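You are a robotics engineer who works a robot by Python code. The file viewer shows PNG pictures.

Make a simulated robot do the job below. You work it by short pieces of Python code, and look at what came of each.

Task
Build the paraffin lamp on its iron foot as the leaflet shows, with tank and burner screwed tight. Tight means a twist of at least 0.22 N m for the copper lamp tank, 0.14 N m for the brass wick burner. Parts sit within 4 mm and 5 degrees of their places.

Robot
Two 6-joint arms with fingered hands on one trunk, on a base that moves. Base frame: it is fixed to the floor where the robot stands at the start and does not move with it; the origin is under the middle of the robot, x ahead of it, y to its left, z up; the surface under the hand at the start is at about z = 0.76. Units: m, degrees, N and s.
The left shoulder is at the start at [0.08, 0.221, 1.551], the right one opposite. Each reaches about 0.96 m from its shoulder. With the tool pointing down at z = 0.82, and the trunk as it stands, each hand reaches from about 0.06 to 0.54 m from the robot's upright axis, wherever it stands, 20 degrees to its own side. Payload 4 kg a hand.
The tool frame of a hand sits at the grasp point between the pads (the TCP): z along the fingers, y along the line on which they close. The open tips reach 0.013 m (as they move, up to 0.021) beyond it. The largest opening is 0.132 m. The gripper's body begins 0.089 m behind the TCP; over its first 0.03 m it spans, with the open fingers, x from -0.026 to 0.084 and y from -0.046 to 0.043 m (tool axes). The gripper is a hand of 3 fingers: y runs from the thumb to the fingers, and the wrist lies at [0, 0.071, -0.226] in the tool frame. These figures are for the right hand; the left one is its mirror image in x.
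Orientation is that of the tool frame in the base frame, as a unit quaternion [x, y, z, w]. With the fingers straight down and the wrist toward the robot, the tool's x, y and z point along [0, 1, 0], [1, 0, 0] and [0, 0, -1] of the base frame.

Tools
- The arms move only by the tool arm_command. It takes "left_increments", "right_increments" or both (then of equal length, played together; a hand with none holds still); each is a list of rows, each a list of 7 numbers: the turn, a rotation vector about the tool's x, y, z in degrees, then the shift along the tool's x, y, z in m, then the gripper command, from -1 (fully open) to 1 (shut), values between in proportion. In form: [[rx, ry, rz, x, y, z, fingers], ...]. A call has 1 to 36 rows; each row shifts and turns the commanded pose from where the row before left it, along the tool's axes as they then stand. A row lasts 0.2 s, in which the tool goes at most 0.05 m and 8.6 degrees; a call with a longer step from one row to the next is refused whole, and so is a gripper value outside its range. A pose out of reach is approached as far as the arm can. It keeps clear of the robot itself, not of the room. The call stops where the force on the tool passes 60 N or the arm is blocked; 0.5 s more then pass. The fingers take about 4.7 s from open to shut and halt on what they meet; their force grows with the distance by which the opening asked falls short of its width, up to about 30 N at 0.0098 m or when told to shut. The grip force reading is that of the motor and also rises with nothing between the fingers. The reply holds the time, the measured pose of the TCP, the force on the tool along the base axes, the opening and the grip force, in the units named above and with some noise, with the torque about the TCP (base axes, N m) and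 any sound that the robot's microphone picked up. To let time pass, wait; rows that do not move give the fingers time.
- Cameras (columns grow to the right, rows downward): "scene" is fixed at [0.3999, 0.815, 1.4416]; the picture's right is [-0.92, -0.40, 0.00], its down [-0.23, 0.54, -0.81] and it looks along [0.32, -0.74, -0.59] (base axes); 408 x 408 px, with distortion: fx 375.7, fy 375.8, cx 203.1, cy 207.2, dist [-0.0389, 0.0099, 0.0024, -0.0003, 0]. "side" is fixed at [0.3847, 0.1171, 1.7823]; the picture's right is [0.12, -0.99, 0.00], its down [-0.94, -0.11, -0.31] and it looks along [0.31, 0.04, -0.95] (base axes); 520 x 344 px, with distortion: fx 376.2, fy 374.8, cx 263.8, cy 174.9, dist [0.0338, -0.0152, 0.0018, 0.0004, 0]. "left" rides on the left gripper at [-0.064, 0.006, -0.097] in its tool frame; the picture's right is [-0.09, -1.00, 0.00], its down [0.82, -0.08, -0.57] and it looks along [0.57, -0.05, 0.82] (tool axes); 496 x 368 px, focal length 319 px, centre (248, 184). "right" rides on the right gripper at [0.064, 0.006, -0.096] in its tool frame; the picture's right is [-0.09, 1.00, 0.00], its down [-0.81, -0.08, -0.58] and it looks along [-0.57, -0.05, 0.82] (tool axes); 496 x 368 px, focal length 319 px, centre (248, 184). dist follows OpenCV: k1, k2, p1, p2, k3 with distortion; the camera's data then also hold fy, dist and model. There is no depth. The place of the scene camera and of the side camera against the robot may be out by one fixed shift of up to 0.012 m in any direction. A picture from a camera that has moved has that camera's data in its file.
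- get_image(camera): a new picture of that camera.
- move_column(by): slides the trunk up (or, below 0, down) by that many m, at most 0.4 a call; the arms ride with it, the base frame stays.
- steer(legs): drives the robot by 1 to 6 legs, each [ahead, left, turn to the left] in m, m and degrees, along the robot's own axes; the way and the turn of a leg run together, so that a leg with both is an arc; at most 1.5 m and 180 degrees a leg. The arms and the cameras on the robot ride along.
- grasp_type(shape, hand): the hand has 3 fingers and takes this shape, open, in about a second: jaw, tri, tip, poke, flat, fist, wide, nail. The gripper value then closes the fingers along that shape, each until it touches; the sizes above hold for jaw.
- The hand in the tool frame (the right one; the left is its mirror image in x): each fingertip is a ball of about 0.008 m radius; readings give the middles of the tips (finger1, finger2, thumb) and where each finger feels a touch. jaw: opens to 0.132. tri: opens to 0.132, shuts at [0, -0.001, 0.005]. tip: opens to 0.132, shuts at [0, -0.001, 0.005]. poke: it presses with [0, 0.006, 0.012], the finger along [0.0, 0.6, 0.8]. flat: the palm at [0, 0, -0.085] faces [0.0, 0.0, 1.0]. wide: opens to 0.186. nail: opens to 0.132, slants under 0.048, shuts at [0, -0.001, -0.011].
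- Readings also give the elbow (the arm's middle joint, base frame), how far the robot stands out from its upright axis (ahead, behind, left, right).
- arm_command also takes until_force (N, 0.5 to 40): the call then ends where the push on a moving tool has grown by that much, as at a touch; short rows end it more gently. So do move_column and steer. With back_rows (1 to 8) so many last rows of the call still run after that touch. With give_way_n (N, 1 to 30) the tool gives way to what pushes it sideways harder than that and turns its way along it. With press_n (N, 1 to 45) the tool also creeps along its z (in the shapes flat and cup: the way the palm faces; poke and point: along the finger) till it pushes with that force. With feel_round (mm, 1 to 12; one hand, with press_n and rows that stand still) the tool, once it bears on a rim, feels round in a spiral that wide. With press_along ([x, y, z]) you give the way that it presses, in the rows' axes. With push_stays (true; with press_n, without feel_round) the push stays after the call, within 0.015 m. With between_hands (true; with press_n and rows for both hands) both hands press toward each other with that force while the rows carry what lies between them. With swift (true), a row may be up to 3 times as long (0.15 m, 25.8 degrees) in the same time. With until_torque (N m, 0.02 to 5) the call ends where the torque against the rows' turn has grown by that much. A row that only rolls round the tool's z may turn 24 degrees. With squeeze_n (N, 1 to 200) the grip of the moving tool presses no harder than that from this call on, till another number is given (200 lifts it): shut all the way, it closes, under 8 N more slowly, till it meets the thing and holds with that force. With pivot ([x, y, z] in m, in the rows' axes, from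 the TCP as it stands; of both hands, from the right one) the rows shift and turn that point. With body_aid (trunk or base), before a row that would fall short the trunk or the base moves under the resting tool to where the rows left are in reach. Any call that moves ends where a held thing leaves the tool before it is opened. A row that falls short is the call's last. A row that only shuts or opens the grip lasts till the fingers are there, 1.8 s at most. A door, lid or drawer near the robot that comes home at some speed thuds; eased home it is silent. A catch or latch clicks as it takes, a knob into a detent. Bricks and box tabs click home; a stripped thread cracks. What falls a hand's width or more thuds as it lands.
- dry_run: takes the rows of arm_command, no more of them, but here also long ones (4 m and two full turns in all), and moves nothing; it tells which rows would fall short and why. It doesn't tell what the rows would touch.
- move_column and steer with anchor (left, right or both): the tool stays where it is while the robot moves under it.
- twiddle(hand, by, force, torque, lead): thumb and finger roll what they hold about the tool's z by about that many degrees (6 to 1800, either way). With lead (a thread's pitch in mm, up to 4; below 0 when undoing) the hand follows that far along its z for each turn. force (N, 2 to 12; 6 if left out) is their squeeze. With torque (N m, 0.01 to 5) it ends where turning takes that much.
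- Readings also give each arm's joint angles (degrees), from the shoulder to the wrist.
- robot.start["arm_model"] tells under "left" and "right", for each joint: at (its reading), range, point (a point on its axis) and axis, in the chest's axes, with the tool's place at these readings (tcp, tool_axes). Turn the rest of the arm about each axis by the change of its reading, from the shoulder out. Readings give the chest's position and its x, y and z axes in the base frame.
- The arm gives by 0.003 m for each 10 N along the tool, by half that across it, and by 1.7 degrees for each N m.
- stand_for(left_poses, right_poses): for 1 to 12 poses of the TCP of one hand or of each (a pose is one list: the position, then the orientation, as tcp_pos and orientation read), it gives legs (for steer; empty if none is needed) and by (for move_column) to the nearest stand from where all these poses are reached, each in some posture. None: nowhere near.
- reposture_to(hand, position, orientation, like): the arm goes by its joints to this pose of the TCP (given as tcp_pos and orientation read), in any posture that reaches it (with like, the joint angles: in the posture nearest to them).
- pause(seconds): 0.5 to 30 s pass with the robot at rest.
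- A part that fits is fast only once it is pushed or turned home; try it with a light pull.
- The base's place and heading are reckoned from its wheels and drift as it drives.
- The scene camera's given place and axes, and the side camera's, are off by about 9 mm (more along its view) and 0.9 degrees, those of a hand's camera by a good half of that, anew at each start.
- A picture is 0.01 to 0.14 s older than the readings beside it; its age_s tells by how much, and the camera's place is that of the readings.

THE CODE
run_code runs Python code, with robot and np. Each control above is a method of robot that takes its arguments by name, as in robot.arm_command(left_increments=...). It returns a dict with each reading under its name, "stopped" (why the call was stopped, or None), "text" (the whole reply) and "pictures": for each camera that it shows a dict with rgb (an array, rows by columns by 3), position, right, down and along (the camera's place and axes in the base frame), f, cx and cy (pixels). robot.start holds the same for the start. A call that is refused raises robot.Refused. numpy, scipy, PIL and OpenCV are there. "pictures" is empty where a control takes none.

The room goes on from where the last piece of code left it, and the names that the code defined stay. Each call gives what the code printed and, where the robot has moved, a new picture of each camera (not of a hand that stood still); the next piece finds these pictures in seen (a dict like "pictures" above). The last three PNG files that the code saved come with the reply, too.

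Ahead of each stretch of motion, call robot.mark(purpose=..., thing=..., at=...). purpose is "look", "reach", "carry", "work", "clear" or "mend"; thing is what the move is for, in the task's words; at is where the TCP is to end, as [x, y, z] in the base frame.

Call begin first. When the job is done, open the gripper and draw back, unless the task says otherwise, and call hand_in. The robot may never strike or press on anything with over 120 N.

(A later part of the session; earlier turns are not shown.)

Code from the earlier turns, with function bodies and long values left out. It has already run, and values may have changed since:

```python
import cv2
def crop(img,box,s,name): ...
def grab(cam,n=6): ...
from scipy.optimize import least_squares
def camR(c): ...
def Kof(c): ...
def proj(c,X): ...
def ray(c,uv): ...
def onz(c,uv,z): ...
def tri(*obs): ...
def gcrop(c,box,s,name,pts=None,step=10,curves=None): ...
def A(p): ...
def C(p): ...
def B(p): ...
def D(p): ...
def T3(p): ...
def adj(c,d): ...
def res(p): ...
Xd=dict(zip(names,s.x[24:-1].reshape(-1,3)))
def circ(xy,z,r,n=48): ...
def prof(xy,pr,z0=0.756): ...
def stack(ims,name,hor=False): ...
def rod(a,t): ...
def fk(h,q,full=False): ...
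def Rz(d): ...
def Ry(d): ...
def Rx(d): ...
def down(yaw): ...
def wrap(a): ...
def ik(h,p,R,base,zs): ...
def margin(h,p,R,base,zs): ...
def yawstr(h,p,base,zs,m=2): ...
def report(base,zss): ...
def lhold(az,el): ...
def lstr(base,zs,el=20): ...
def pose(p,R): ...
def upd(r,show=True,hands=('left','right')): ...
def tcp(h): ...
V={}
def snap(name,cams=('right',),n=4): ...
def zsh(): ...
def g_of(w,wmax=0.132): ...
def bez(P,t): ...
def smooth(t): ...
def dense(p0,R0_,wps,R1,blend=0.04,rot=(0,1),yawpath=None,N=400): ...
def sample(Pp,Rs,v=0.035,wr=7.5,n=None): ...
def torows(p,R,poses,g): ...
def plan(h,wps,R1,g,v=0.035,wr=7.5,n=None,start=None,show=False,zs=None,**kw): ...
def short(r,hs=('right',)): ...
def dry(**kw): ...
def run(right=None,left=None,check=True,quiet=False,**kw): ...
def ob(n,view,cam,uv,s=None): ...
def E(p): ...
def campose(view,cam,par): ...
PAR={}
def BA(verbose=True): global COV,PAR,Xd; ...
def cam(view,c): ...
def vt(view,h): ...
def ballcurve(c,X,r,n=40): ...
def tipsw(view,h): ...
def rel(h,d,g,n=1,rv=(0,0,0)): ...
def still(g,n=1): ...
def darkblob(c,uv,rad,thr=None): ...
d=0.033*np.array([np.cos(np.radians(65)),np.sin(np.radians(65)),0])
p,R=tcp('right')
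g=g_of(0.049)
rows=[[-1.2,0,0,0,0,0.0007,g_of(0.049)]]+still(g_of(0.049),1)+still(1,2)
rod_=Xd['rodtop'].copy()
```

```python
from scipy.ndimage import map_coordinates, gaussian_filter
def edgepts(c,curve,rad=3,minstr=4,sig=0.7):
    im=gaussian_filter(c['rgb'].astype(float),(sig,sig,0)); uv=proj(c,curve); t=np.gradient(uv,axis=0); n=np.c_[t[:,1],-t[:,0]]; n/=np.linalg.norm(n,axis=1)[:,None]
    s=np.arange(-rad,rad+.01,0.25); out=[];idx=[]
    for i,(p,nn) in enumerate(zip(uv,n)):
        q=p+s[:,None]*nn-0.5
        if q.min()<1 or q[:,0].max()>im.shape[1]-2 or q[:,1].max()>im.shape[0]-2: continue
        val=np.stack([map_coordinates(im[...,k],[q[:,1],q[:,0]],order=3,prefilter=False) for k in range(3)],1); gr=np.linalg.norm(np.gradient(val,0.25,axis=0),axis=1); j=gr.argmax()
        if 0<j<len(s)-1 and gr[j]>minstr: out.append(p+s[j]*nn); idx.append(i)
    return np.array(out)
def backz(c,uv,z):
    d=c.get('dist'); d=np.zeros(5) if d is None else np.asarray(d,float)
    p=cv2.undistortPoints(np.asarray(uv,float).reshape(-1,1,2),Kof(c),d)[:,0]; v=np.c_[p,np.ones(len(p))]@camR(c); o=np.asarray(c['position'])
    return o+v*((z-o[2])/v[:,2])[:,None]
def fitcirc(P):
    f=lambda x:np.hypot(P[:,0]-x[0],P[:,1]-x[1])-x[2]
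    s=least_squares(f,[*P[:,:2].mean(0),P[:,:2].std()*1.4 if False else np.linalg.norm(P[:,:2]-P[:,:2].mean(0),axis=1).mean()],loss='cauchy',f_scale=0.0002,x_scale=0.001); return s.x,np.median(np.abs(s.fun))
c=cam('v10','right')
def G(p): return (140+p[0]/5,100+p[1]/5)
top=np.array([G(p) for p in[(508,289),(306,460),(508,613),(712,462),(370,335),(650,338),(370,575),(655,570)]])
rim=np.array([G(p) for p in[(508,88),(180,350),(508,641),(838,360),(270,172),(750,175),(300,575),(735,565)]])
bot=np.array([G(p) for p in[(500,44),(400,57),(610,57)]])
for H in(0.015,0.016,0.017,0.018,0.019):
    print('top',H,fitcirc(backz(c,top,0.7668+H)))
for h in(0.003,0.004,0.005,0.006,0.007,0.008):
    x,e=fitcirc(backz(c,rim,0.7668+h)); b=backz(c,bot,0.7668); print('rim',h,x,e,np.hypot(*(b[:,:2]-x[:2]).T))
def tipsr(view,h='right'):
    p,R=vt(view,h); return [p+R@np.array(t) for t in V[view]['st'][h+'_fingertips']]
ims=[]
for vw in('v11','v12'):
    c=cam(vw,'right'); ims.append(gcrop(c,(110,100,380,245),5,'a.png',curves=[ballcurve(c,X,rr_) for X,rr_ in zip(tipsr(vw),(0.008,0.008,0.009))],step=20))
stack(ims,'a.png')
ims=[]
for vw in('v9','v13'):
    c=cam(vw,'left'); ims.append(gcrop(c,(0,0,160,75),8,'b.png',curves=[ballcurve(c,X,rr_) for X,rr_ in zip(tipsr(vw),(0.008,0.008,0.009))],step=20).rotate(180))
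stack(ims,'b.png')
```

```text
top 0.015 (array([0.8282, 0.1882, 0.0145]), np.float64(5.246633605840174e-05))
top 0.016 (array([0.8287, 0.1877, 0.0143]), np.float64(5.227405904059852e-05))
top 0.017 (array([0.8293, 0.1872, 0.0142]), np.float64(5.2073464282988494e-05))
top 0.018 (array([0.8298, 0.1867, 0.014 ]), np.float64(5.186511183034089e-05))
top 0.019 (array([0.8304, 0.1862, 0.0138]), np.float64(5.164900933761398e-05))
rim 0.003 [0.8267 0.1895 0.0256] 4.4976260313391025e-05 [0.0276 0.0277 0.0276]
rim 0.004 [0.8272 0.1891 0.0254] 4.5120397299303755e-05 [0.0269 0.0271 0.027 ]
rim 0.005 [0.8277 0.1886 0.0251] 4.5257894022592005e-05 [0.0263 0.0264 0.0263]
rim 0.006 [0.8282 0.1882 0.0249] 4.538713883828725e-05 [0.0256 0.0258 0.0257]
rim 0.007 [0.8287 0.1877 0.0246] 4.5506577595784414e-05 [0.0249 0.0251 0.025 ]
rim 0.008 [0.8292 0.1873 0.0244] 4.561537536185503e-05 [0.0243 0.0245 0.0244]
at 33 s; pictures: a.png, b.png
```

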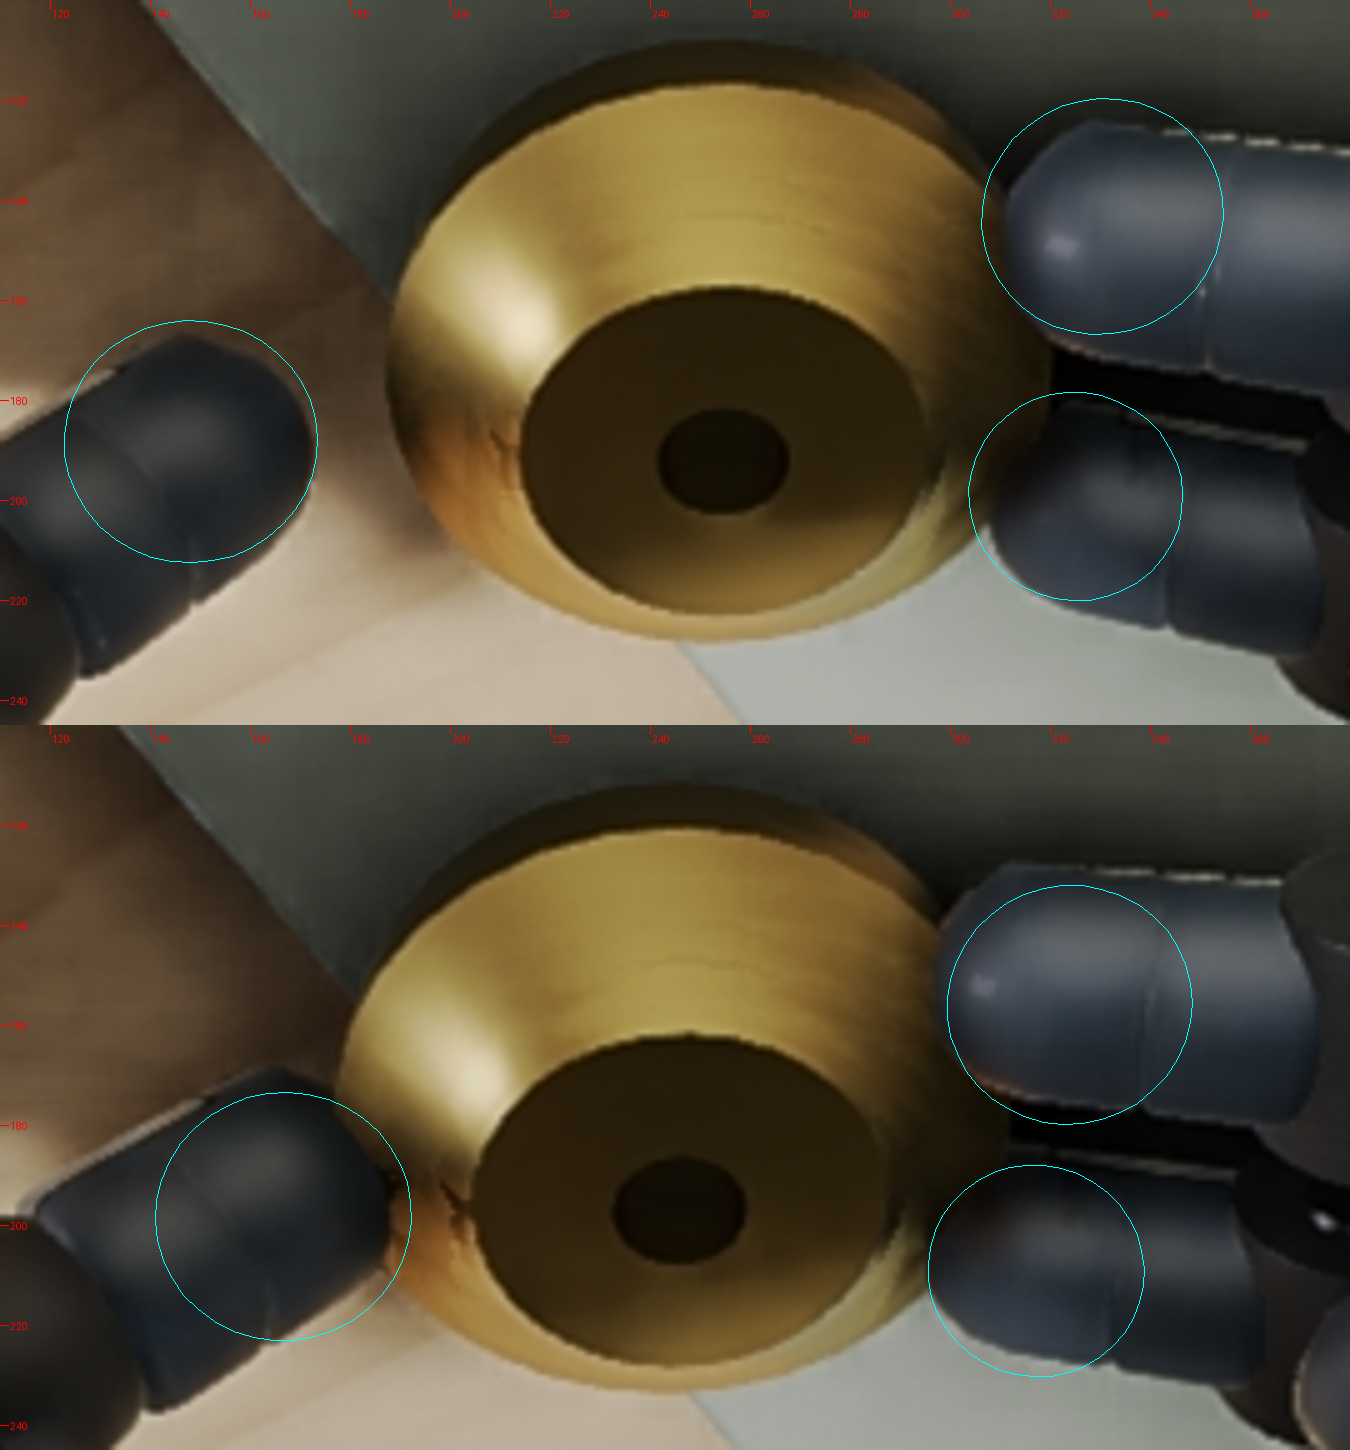

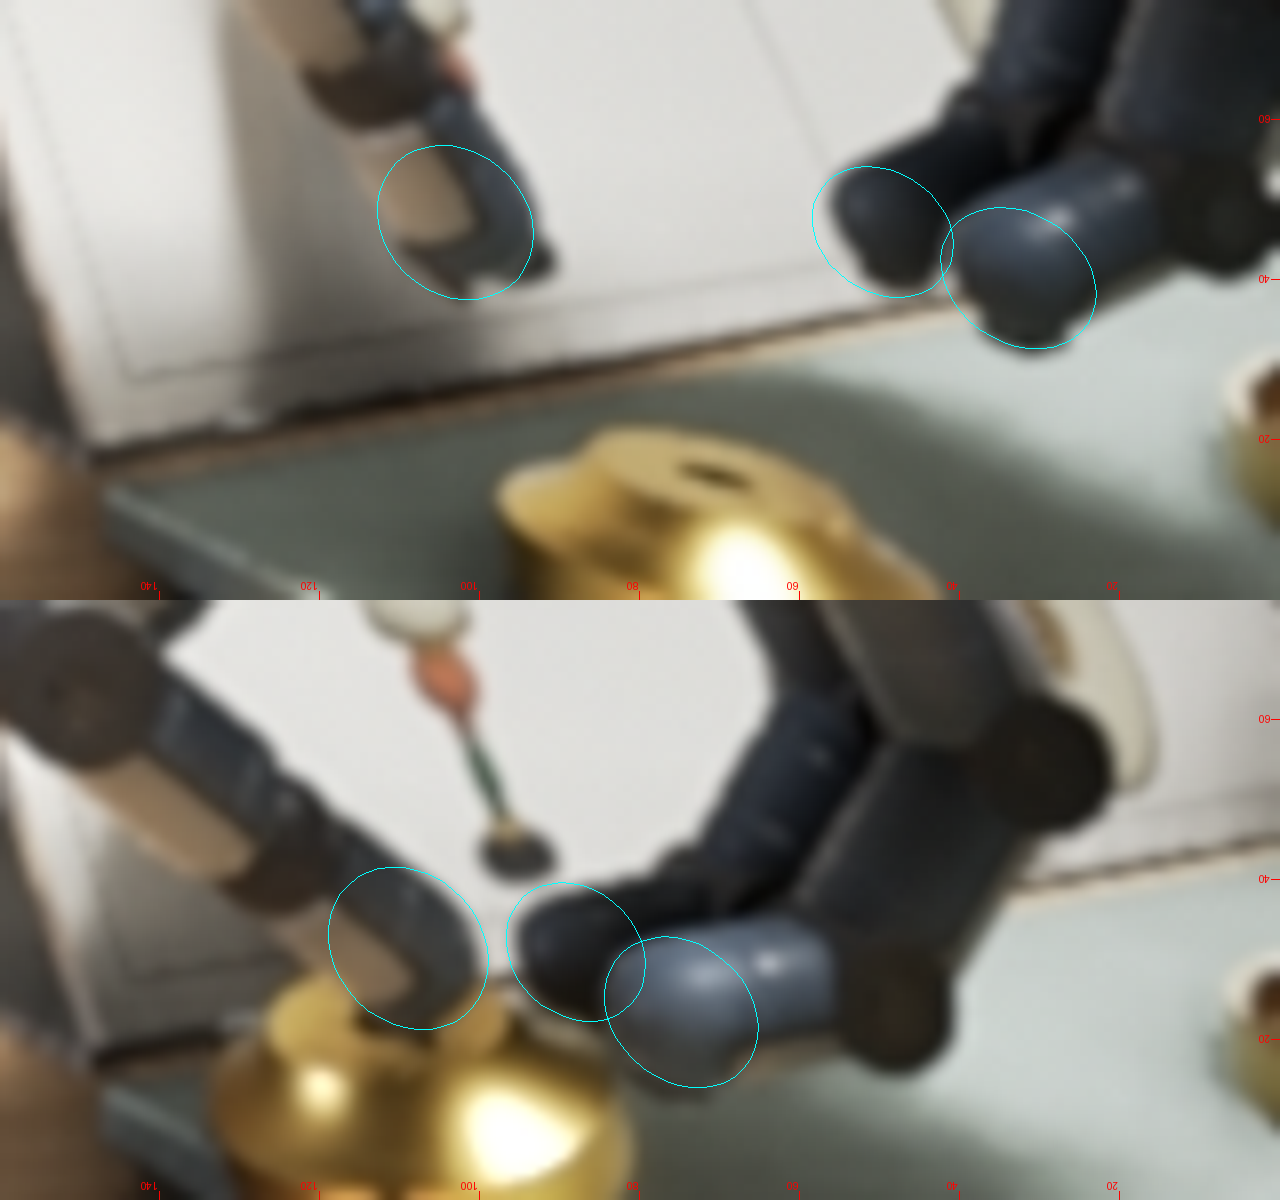

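```python
def toolcam(h):
    vw='v3'; p,R=vt(vw,h); c=V[vw][h]; Rc=camR(c); e=PAR[h]; c=adj(c,np.r_[Rc.T@e[:3],Rc.T@e[3:]])
    c['position']=R.T@(c['position']-p)
    for k in('right','down','along'): c[k]=R.T@c[k]
    return c
TC=toolcam('right')
def onx(c,uv,x): o,v=ray(c,uv); return o+v*(x-o[0])/v[0]
ims=[gcrop(V[vw]['right'],(0,100,496,290),3,'a.png',step=20) for vw in('v1','v7','v12')]
stack(ims,'a.png')
for nm,fj,tj,fb,tb in(('jaw132',(463,122),(50,197),(436,120),(58,180)),('jaw',(363,124),(140,195),(311,131),(171,170)),('nail',(395,134),(108,223),(321,151),(163,192))):
    a,b,c1,d1=onx(TC,fj,0.0215),onx(TC,tj,0),onx(TC,fb,0.012),onx(TC,tb,0)
    print(nm,'f',a,c1,np.degrees(np.arctan2(a[1]-c1[1],c1[2]-a[2])),'t',b,d1,np.degrees(np.arctan2(d1[1]-b[1],d1[2]-b[2])))
gcrop(cam('v3','left'),(0,50,160,180),8,'b.png',step=20).rotate(180).save('b.png')
gcrop(cam('v1','right'),(190,105,250,145),20,'c.png',step=5,pts=[Xd['m2'],Xd['m2']-[0,0,0.003]])
```

```text
jaw132 f [ 0.0215  0.0688 -0.0197] [0.012  0.0738 0.0023] -12.950817777373176 t [ 0.     -0.0718 -0.0096] [ 0.     -0.0746  0.0022] -13.191990979061542
jaw f [ 0.0215  0.0412 -0.0152] [0.012  0.0283 0.0023] 36.33190158104685 t [ 0.     -0.0361 -0.0131] [ 0.     -0.0276  0.0026] 28.260558360232082
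nail f [ 0.0215  0.0478 -0.0234] [ 0.012   0.029  -0.0131] 61.09724663316874 t [ 0.     -0.0428 -0.0275] [ 0.     -0.0277 -0.0123] 44.94280729892459
at 33 s; pictures: a.png, b.png, c.png
```

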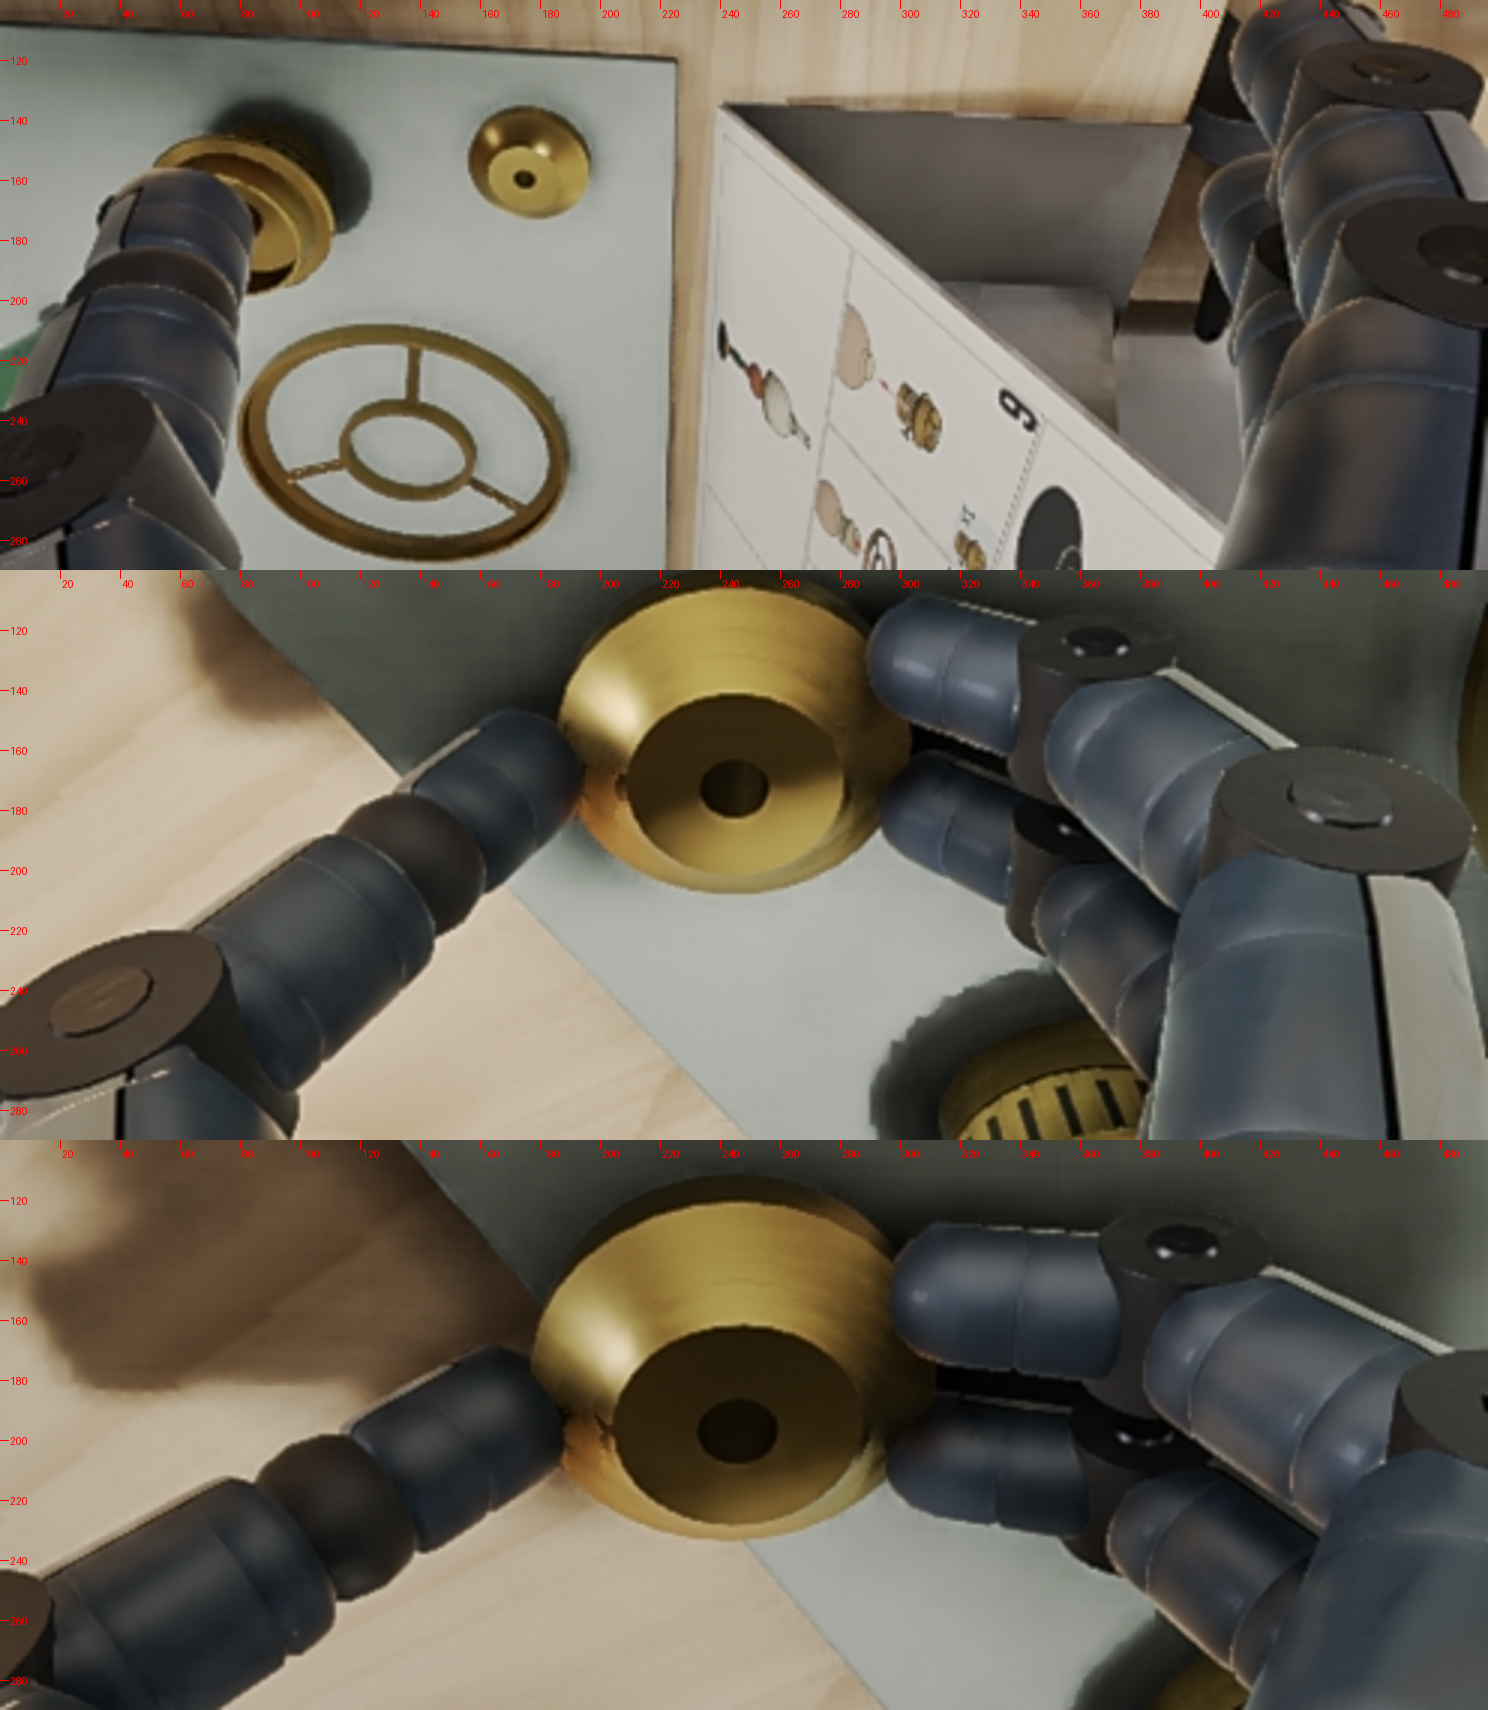

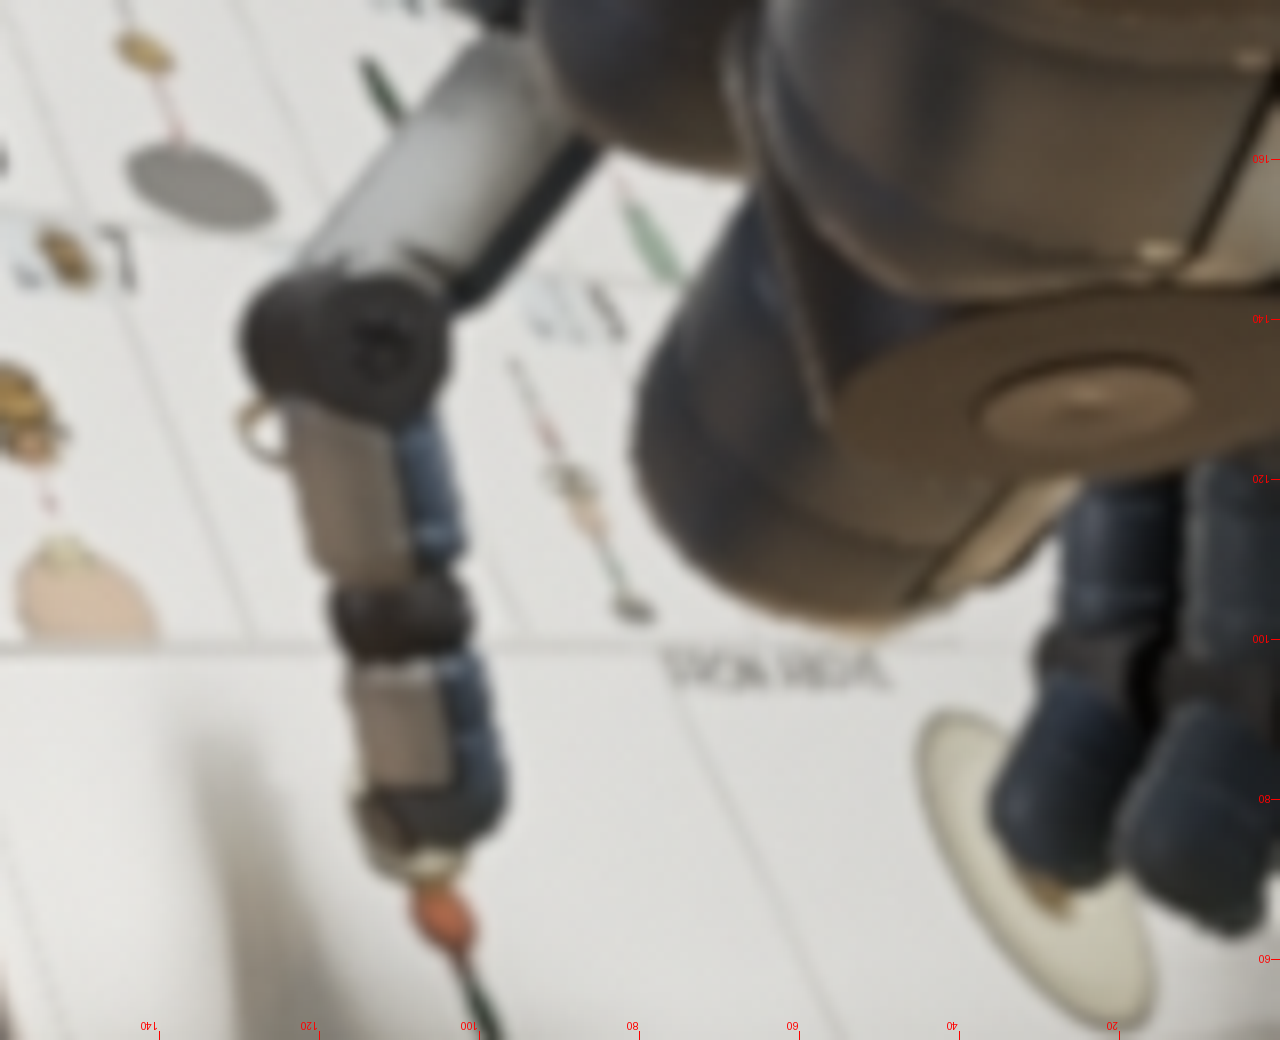

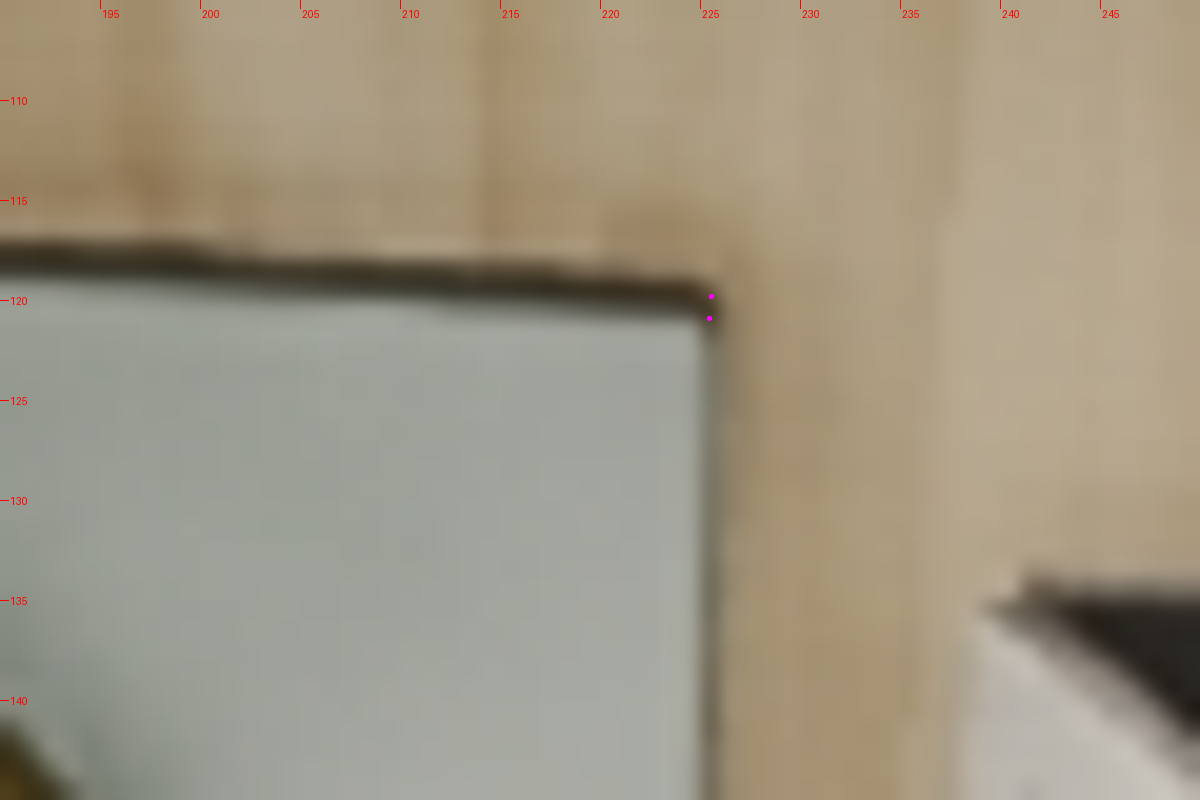

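```python
def G2(p): return (120+p[0]/5,90+p[1]/5)
c=cam('v13','right')
top=np.array([G2(p) for p in[(375,213),(254,310),(300,438),(605,405),(540,516),(480,238),(570,318),(282,246)]])
rim=np.array([G2(p) for p in[(410,24),(185,205),(240,82),(235,385),(580,563),(700,520),(750,445),(560,65)]])
hole=np.array([G2(p) for p in[(412,330),(371,368),(483,390)]])
def fitpose(c,items,C0,n0):
    def f(x):
        C_=x[:3]; n=np.r_[x[3:5],np.sqrt(max(1e-6,1-x[3]**2-x[4]**2))]; r=[]
        for pts,dz,rad in items:
            for uv in pts:
                o,v=ray(c,uv); cc=C_+dz*n; X=o+v*((cc-o)@n)/(v@n); r.append(np.linalg.norm(X-cc)-rad)
        return np.array(r)
    s=least_squares(f,np.r_[C0,n0],x_scale=[.001]*3+[.02]*2); x=s.x; return x[:3],np.r_[x[3:5],np.sqrt(1-x[3]**2-x[4]**2)],np.abs(s.fun).mean()
C_,n,e=fitpose(c,[(top,0,0.0143),(rim,-0.009,0.0247),(hole,0,0.0045)],[0.85,0.23,0.79],[0.2,0.3])
print(C_,n,e,np.degrees(np.arccos(n[2])),np.degrees(np.arctan2(n[1],n[0])))
NE=np.array([0.160,0.987,0]); M2=Xd['m2']
for H in(0.015,0.016,0.017):
    B_=C_-H*n; u=np.r_[n[:2],0]/np.linalg.norm(n[:2]); dn=u*n[2]-np.array([0,0,1])*np.linalg.norm(n[:2])
    low=B_+0.0247*dn; print(H,'bottom centre',B_,'beyond edge',(B_-M2)@NE,'low',low,(low-M2)@NE)
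p,R=tcp('right'); print(R.T@(C_-p))
```

```text
[0.8541 0.226  0.7843] [0.1654 0.2709 0.9483] 0.00021059122894444784 18.505130672823444 58.59078954063113
0.015 bottom centre [0.8516 0.2219 0.7701] beyond edge -0.008979464975623911 low [0.8638 0.2419 0.7622] 0.012704405403266509
0.016 bottom centre [0.8514 0.2216 0.7691] beyond edge -0.009273290105782758 low [0.8636 0.2416 0.7613] 0.01241058027310766
0.017 bottom centre [0.8513 0.2214 0.7682] beyond edge -0.009567115235941578 low [0.8635 0.2414 0.7604] 0.012116755142948842
[ 0.0059 -0.0132 -0.0003]
at 33 s; pictures: none, as the robot has not moved
```

```python
robot.mark(purpose='mend',thing='brass stem bead',at=[0.85,0.22,0.765])
g1=g_of(0.024); g=g_of(0.0495)
rows=[[0,0,0,0,0.002,-0.001,g1]]+rel('right',(0,0,0.010),g1,2)+[[-2.0,0,0,0.003,-0.006,0,g]]+still(g,1)
r=run(rows,check=False)
v=snap('v14',('right','left'))
i1=gcrop(cam('v14','right'),(120,70,360,240),5,'a.png',step=10)
gcrop(cam('v14','left'),(40,0,180,70),9,'b.png',step=10).rotate(180).save('b.png')
i1=gcrop(cam('v2','right'),(300,332,345,368),14,'c.png',step=10)
i2=gcrop(cam('v0','scene'),(266,202,290,224),23,'c.png',step=10)
stack([i1,i2],'c.png',True)
```

```text
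t 34.6 stopped=None
right p=[0.8469 0.2205 0.7927] yaw=-125.2 z=[-0.0283 -0.0497 -0.9984] F=[0.3, -0.2, 0.3] M=[-0.01, -0.01, -0.03] w=0.0491 gf=0.0 q=[2.8, 20.5, 0.0, 41.8, 42.1, -48.9, 97.2]
   tips [[0.0119, 0.0391, -0.0106], [-0.0118, 0.0319, -0.0104], [0.0001, -0.0341, -0.0117]]
   right_touch: [[0.0079, 0.0363, -0.002], None, None]
   right joints allow a turn about the tool's z of: [40.0, -30.0]
   trunk [-0.803, 0.037] base [0.2799, 0.4177, -0.3]
at 35 s; pictures: scene, right, side, a.png, b.png, c.png
```

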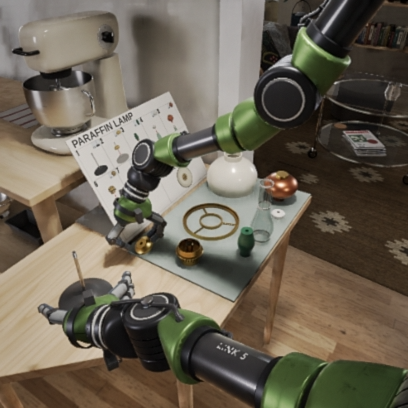

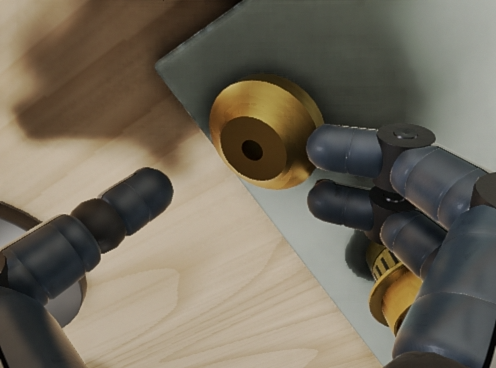

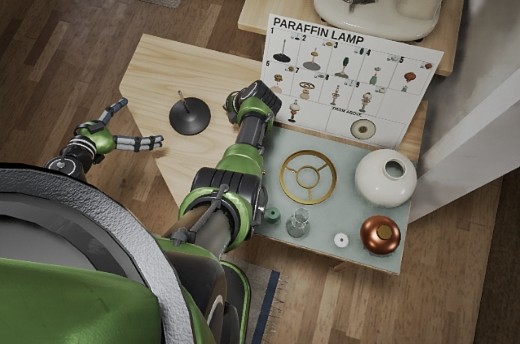

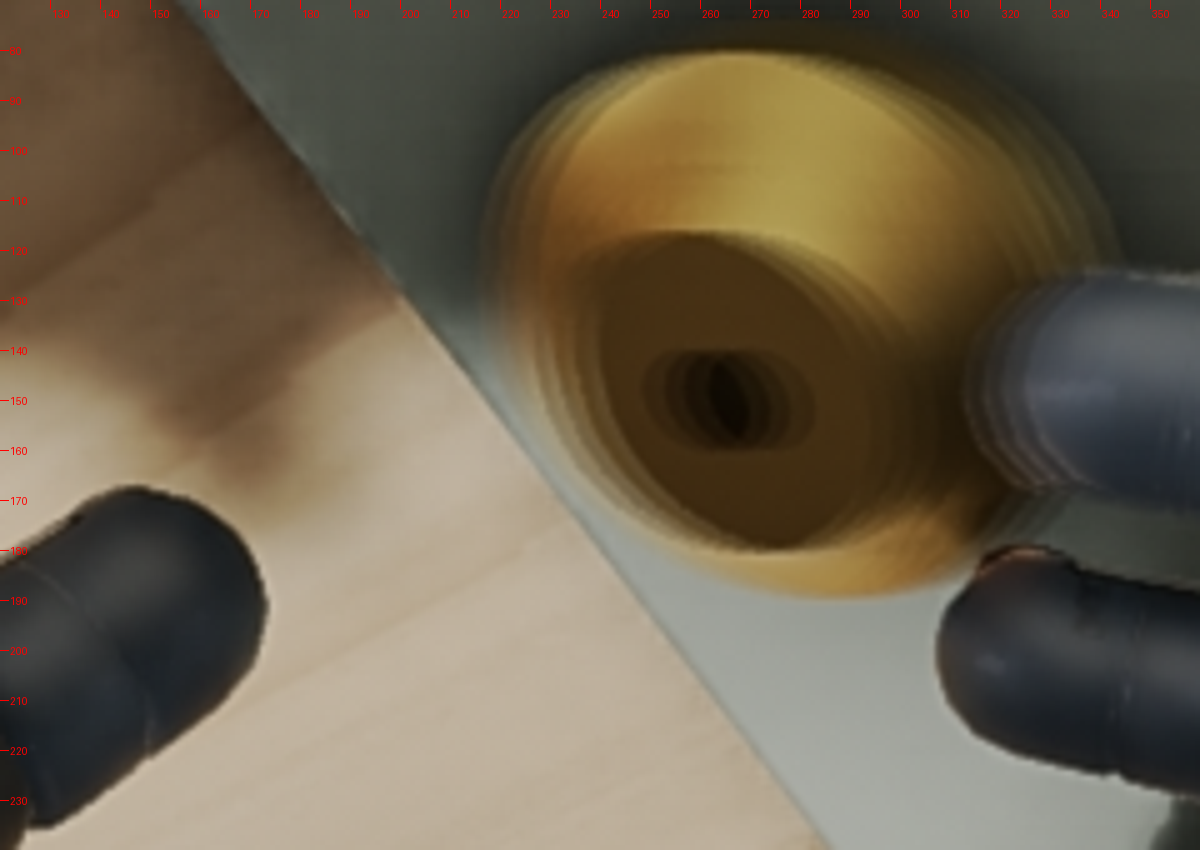

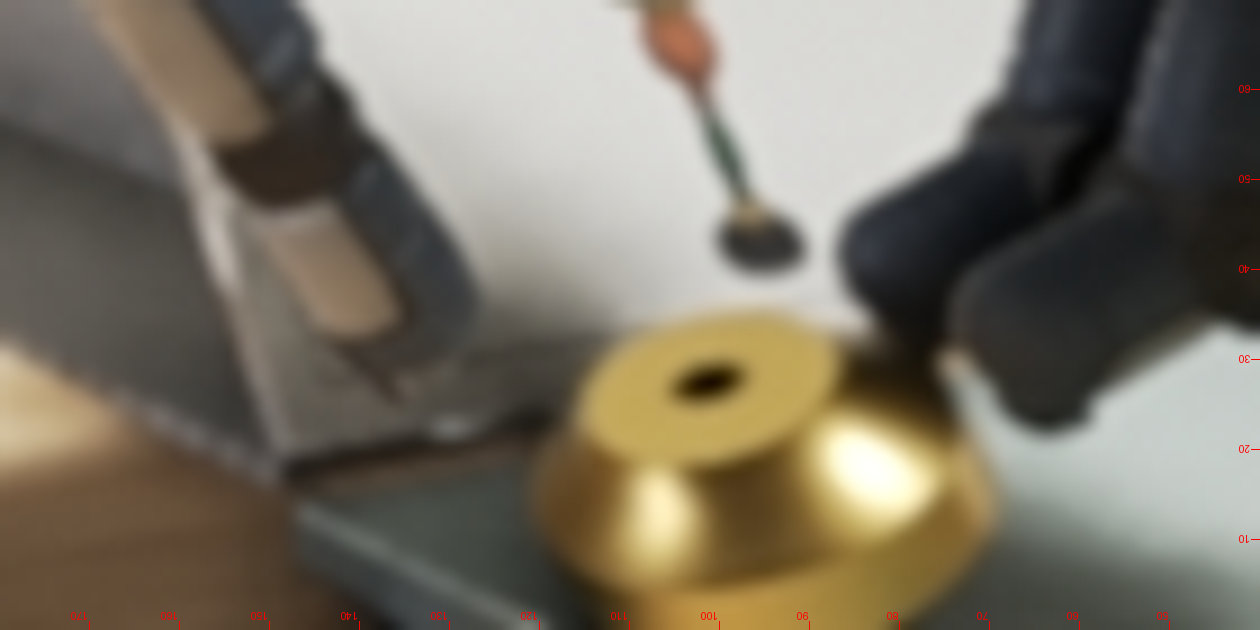

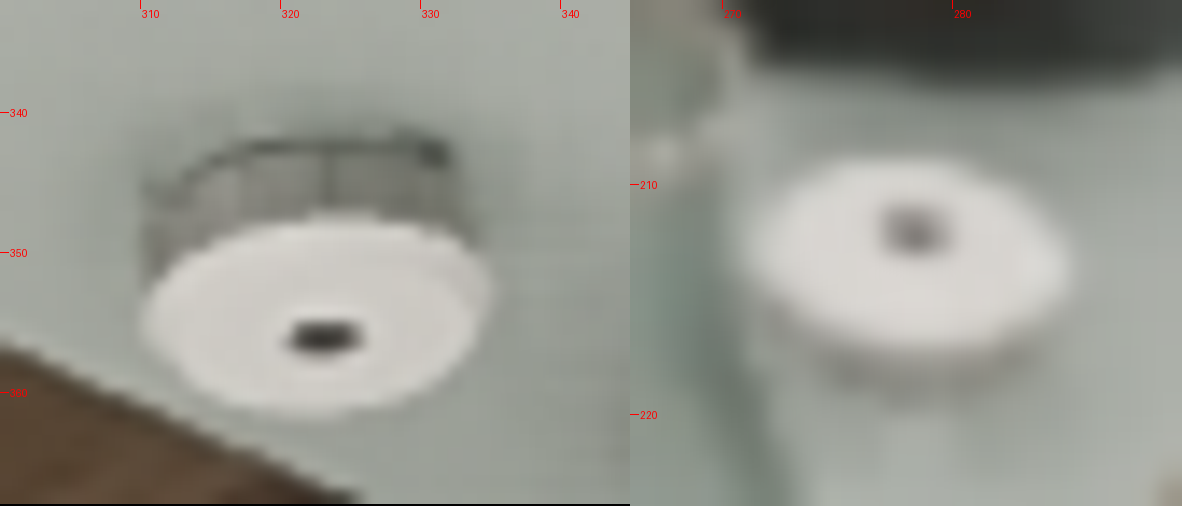

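```python
for i in range(12): robot.get_image(camera='right')
v=snap('v15',('right','left'),3)
i1=gcrop(cam('v15','right'),(150,50,450,250),4,'a.png',step=10)
gcrop(cam('v15','left'),(20,0,160,70),9,'b.png',step=10).rotate(180).save('b.png')
print(robot.dry_run(right_increments=still(g_of(0.0495)))['text'])
```

```text
every row is in reach
right fingertips at the last pose, as now bent (base frame): [[0.838, 0.187, 0.806], [0.818, 0.201, 0.806], [0.866, 0.248, 0.803]]
at 35 s; pictures: scene, side, a.png, b.png
```

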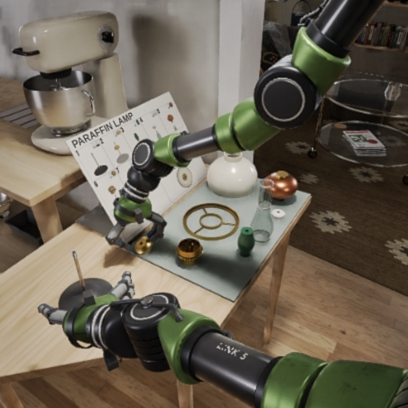

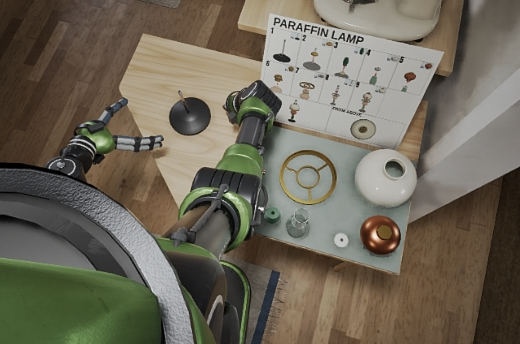

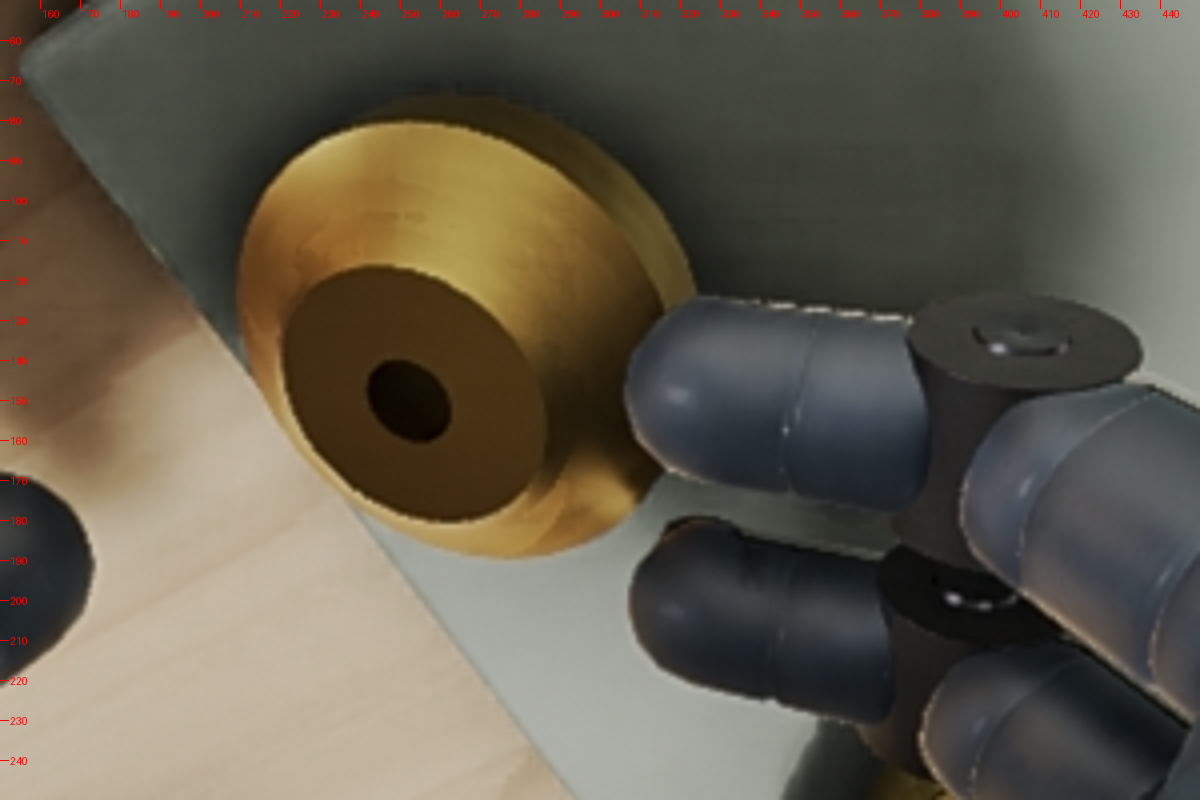

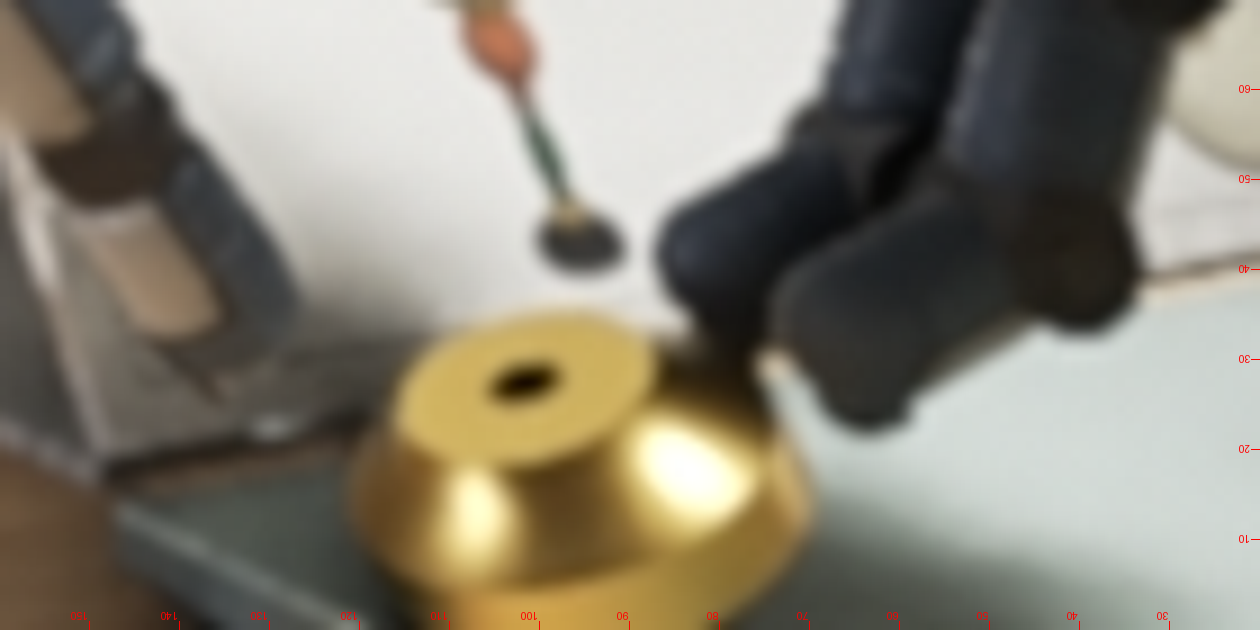

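```python
def G3(p): return (150+p[0]/4,50+p[1]/4)
c=cam('v15','right')
top=np.array([G3(p) for p in[(380,265),(283,360),(450,522),(547,432),(480,300),(330,465),(305,295),(520,500)]])
rim=np.array([G3(p) for p in[(412,121),(237,300),(510,559),(662,310),(540,165),(290,178),(330,490),(640,500),(620,240)]])
C_,n,e=fitpose(c,[(top,0,0.0143),(rim,-0.009,0.0246)],[0.85,0.21,0.79],[0.2,0.3]); print(C_,n,e)
def circ3(C_,n,r,t0=0,t1=360,N=60):
    a=np.cross(n,[0,1,0.]);a/=np.linalg.norm(a); a=-a; b=np.cross(n,a); t=np.radians(np.linspace(t0,t1,N))[:,None]; return C_+r*(a*np.cos(t)+b*np.sin(t))
top=edgepts(c,circ3(C_,n,0.0143),2); rim=edgepts(c,circ3(C_-0.009*n,n,0.0246,-80,200),2)
bot=np.array([G3(p) for p in[(560,118),(640,190),(680,250),(695,285)]])
for hc in(0.009,0.010,0.011):
  for RR in(0.0244,0.0248):
    C_,n,e=fitpose(c,[(top,0,0.0143),(rim,-hc,RR)],C_,n[:2]); print(hc,RR,C_,n,'%.5f'%e,np.degrees(np.arccos(n[2])))
C_,n,e=fitpose(c,[(top,0,0.0143),(rim,-0.009,0.0246)],C_,n[:2])
for H in(0.014,0.015,0.016,0.017,0.018):
    out=[]
    for uv in bot:
        o,v_=ray(c,uv); cc=C_-H*n; X=o+v_*((cc-o)@n)/(v_@n); out.append(np.linalg.norm(X-cc))
    print(H,np.round(out,4),'low z',(C_-H*n)[2]-0.0246*np.linalg.norm(n[:2]))
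p,R=tcp('right'); print(R.T@(C_-p),R.T@n); print('centre inside edge',(M2-(C_-0.017*n))@NE)
tp=p+R@np.array([0.0079,0.0293,-0.002]); print('nail in bead: h',(tp-C_)@n+0.017,'r',np.linalg.norm(np.cross(tp-C_,n)))
cur=[circ3(C_,n,0.0143),circ3(C_-0.009*n,n,0.0246),circ3(C_-0.017*n,n,0.0246)]
gcrop(c,(190,60,350,200),7,'a.png',step=10,curves=cur)
gcrop(cam('v15','left'),(40,0,150,50),10,'b.png',step=10,curves=cur).rotate(180).save('b.png')
```

```text
[0.8483 0.2142 0.7895] [0.284  0.3862 0.8776] 0.00030004644040263715
0.009 0.0244 [0.8492 0.2137 0.7914] [0.2781 0.3991 0.8737] 0.00024 29.105870759609044
0.009 0.0248 [0.8487 0.214  0.7903] [0.2754 0.404  0.8723] 0.00017 29.273567993000118
0.01 0.0244 [0.8489 0.2139 0.7908] [0.2874 0.3717 0.8827] 0.00038 28.028029216988266
0.01 0.0248 [0.8484 0.2142 0.7898] [0.2847 0.3773 0.8812] 0.00032 28.20929676870673
0.011 0.0244 [0.8487 0.2141 0.7903] [0.297  0.3436 0.8909] 0.00052 27.01534381912138
0.011 0.0248 [0.8482 0.2144 0.7893] [0.2944 0.3498 0.8894] 0.00046 27.203948947770964
0.014 [0.0264 0.0258 0.0258 0.0259] low z 0.7666450512673633
0.015 [0.026  0.0254 0.0254 0.0255] low z 0.7657720459772288
0.016 [0.0255 0.0249 0.025  0.0251] low z 0.7648990406870942
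0.017 [0.0251 0.0244 0.0245 0.0247] low z 0.7640260353969598
0.018 [0.0246 0.0239 0.0241 0.0244] low z 0.7631530301068253
[0.0055 0.0042 0.0021] [-0.0002 -0.4371 -0.8994]
centre inside edge 0.02488233279181263
nail in bead: h 0.00970273948564532 r 0.024518519687329175
at 35 s; pictures: a.png, b.png
```

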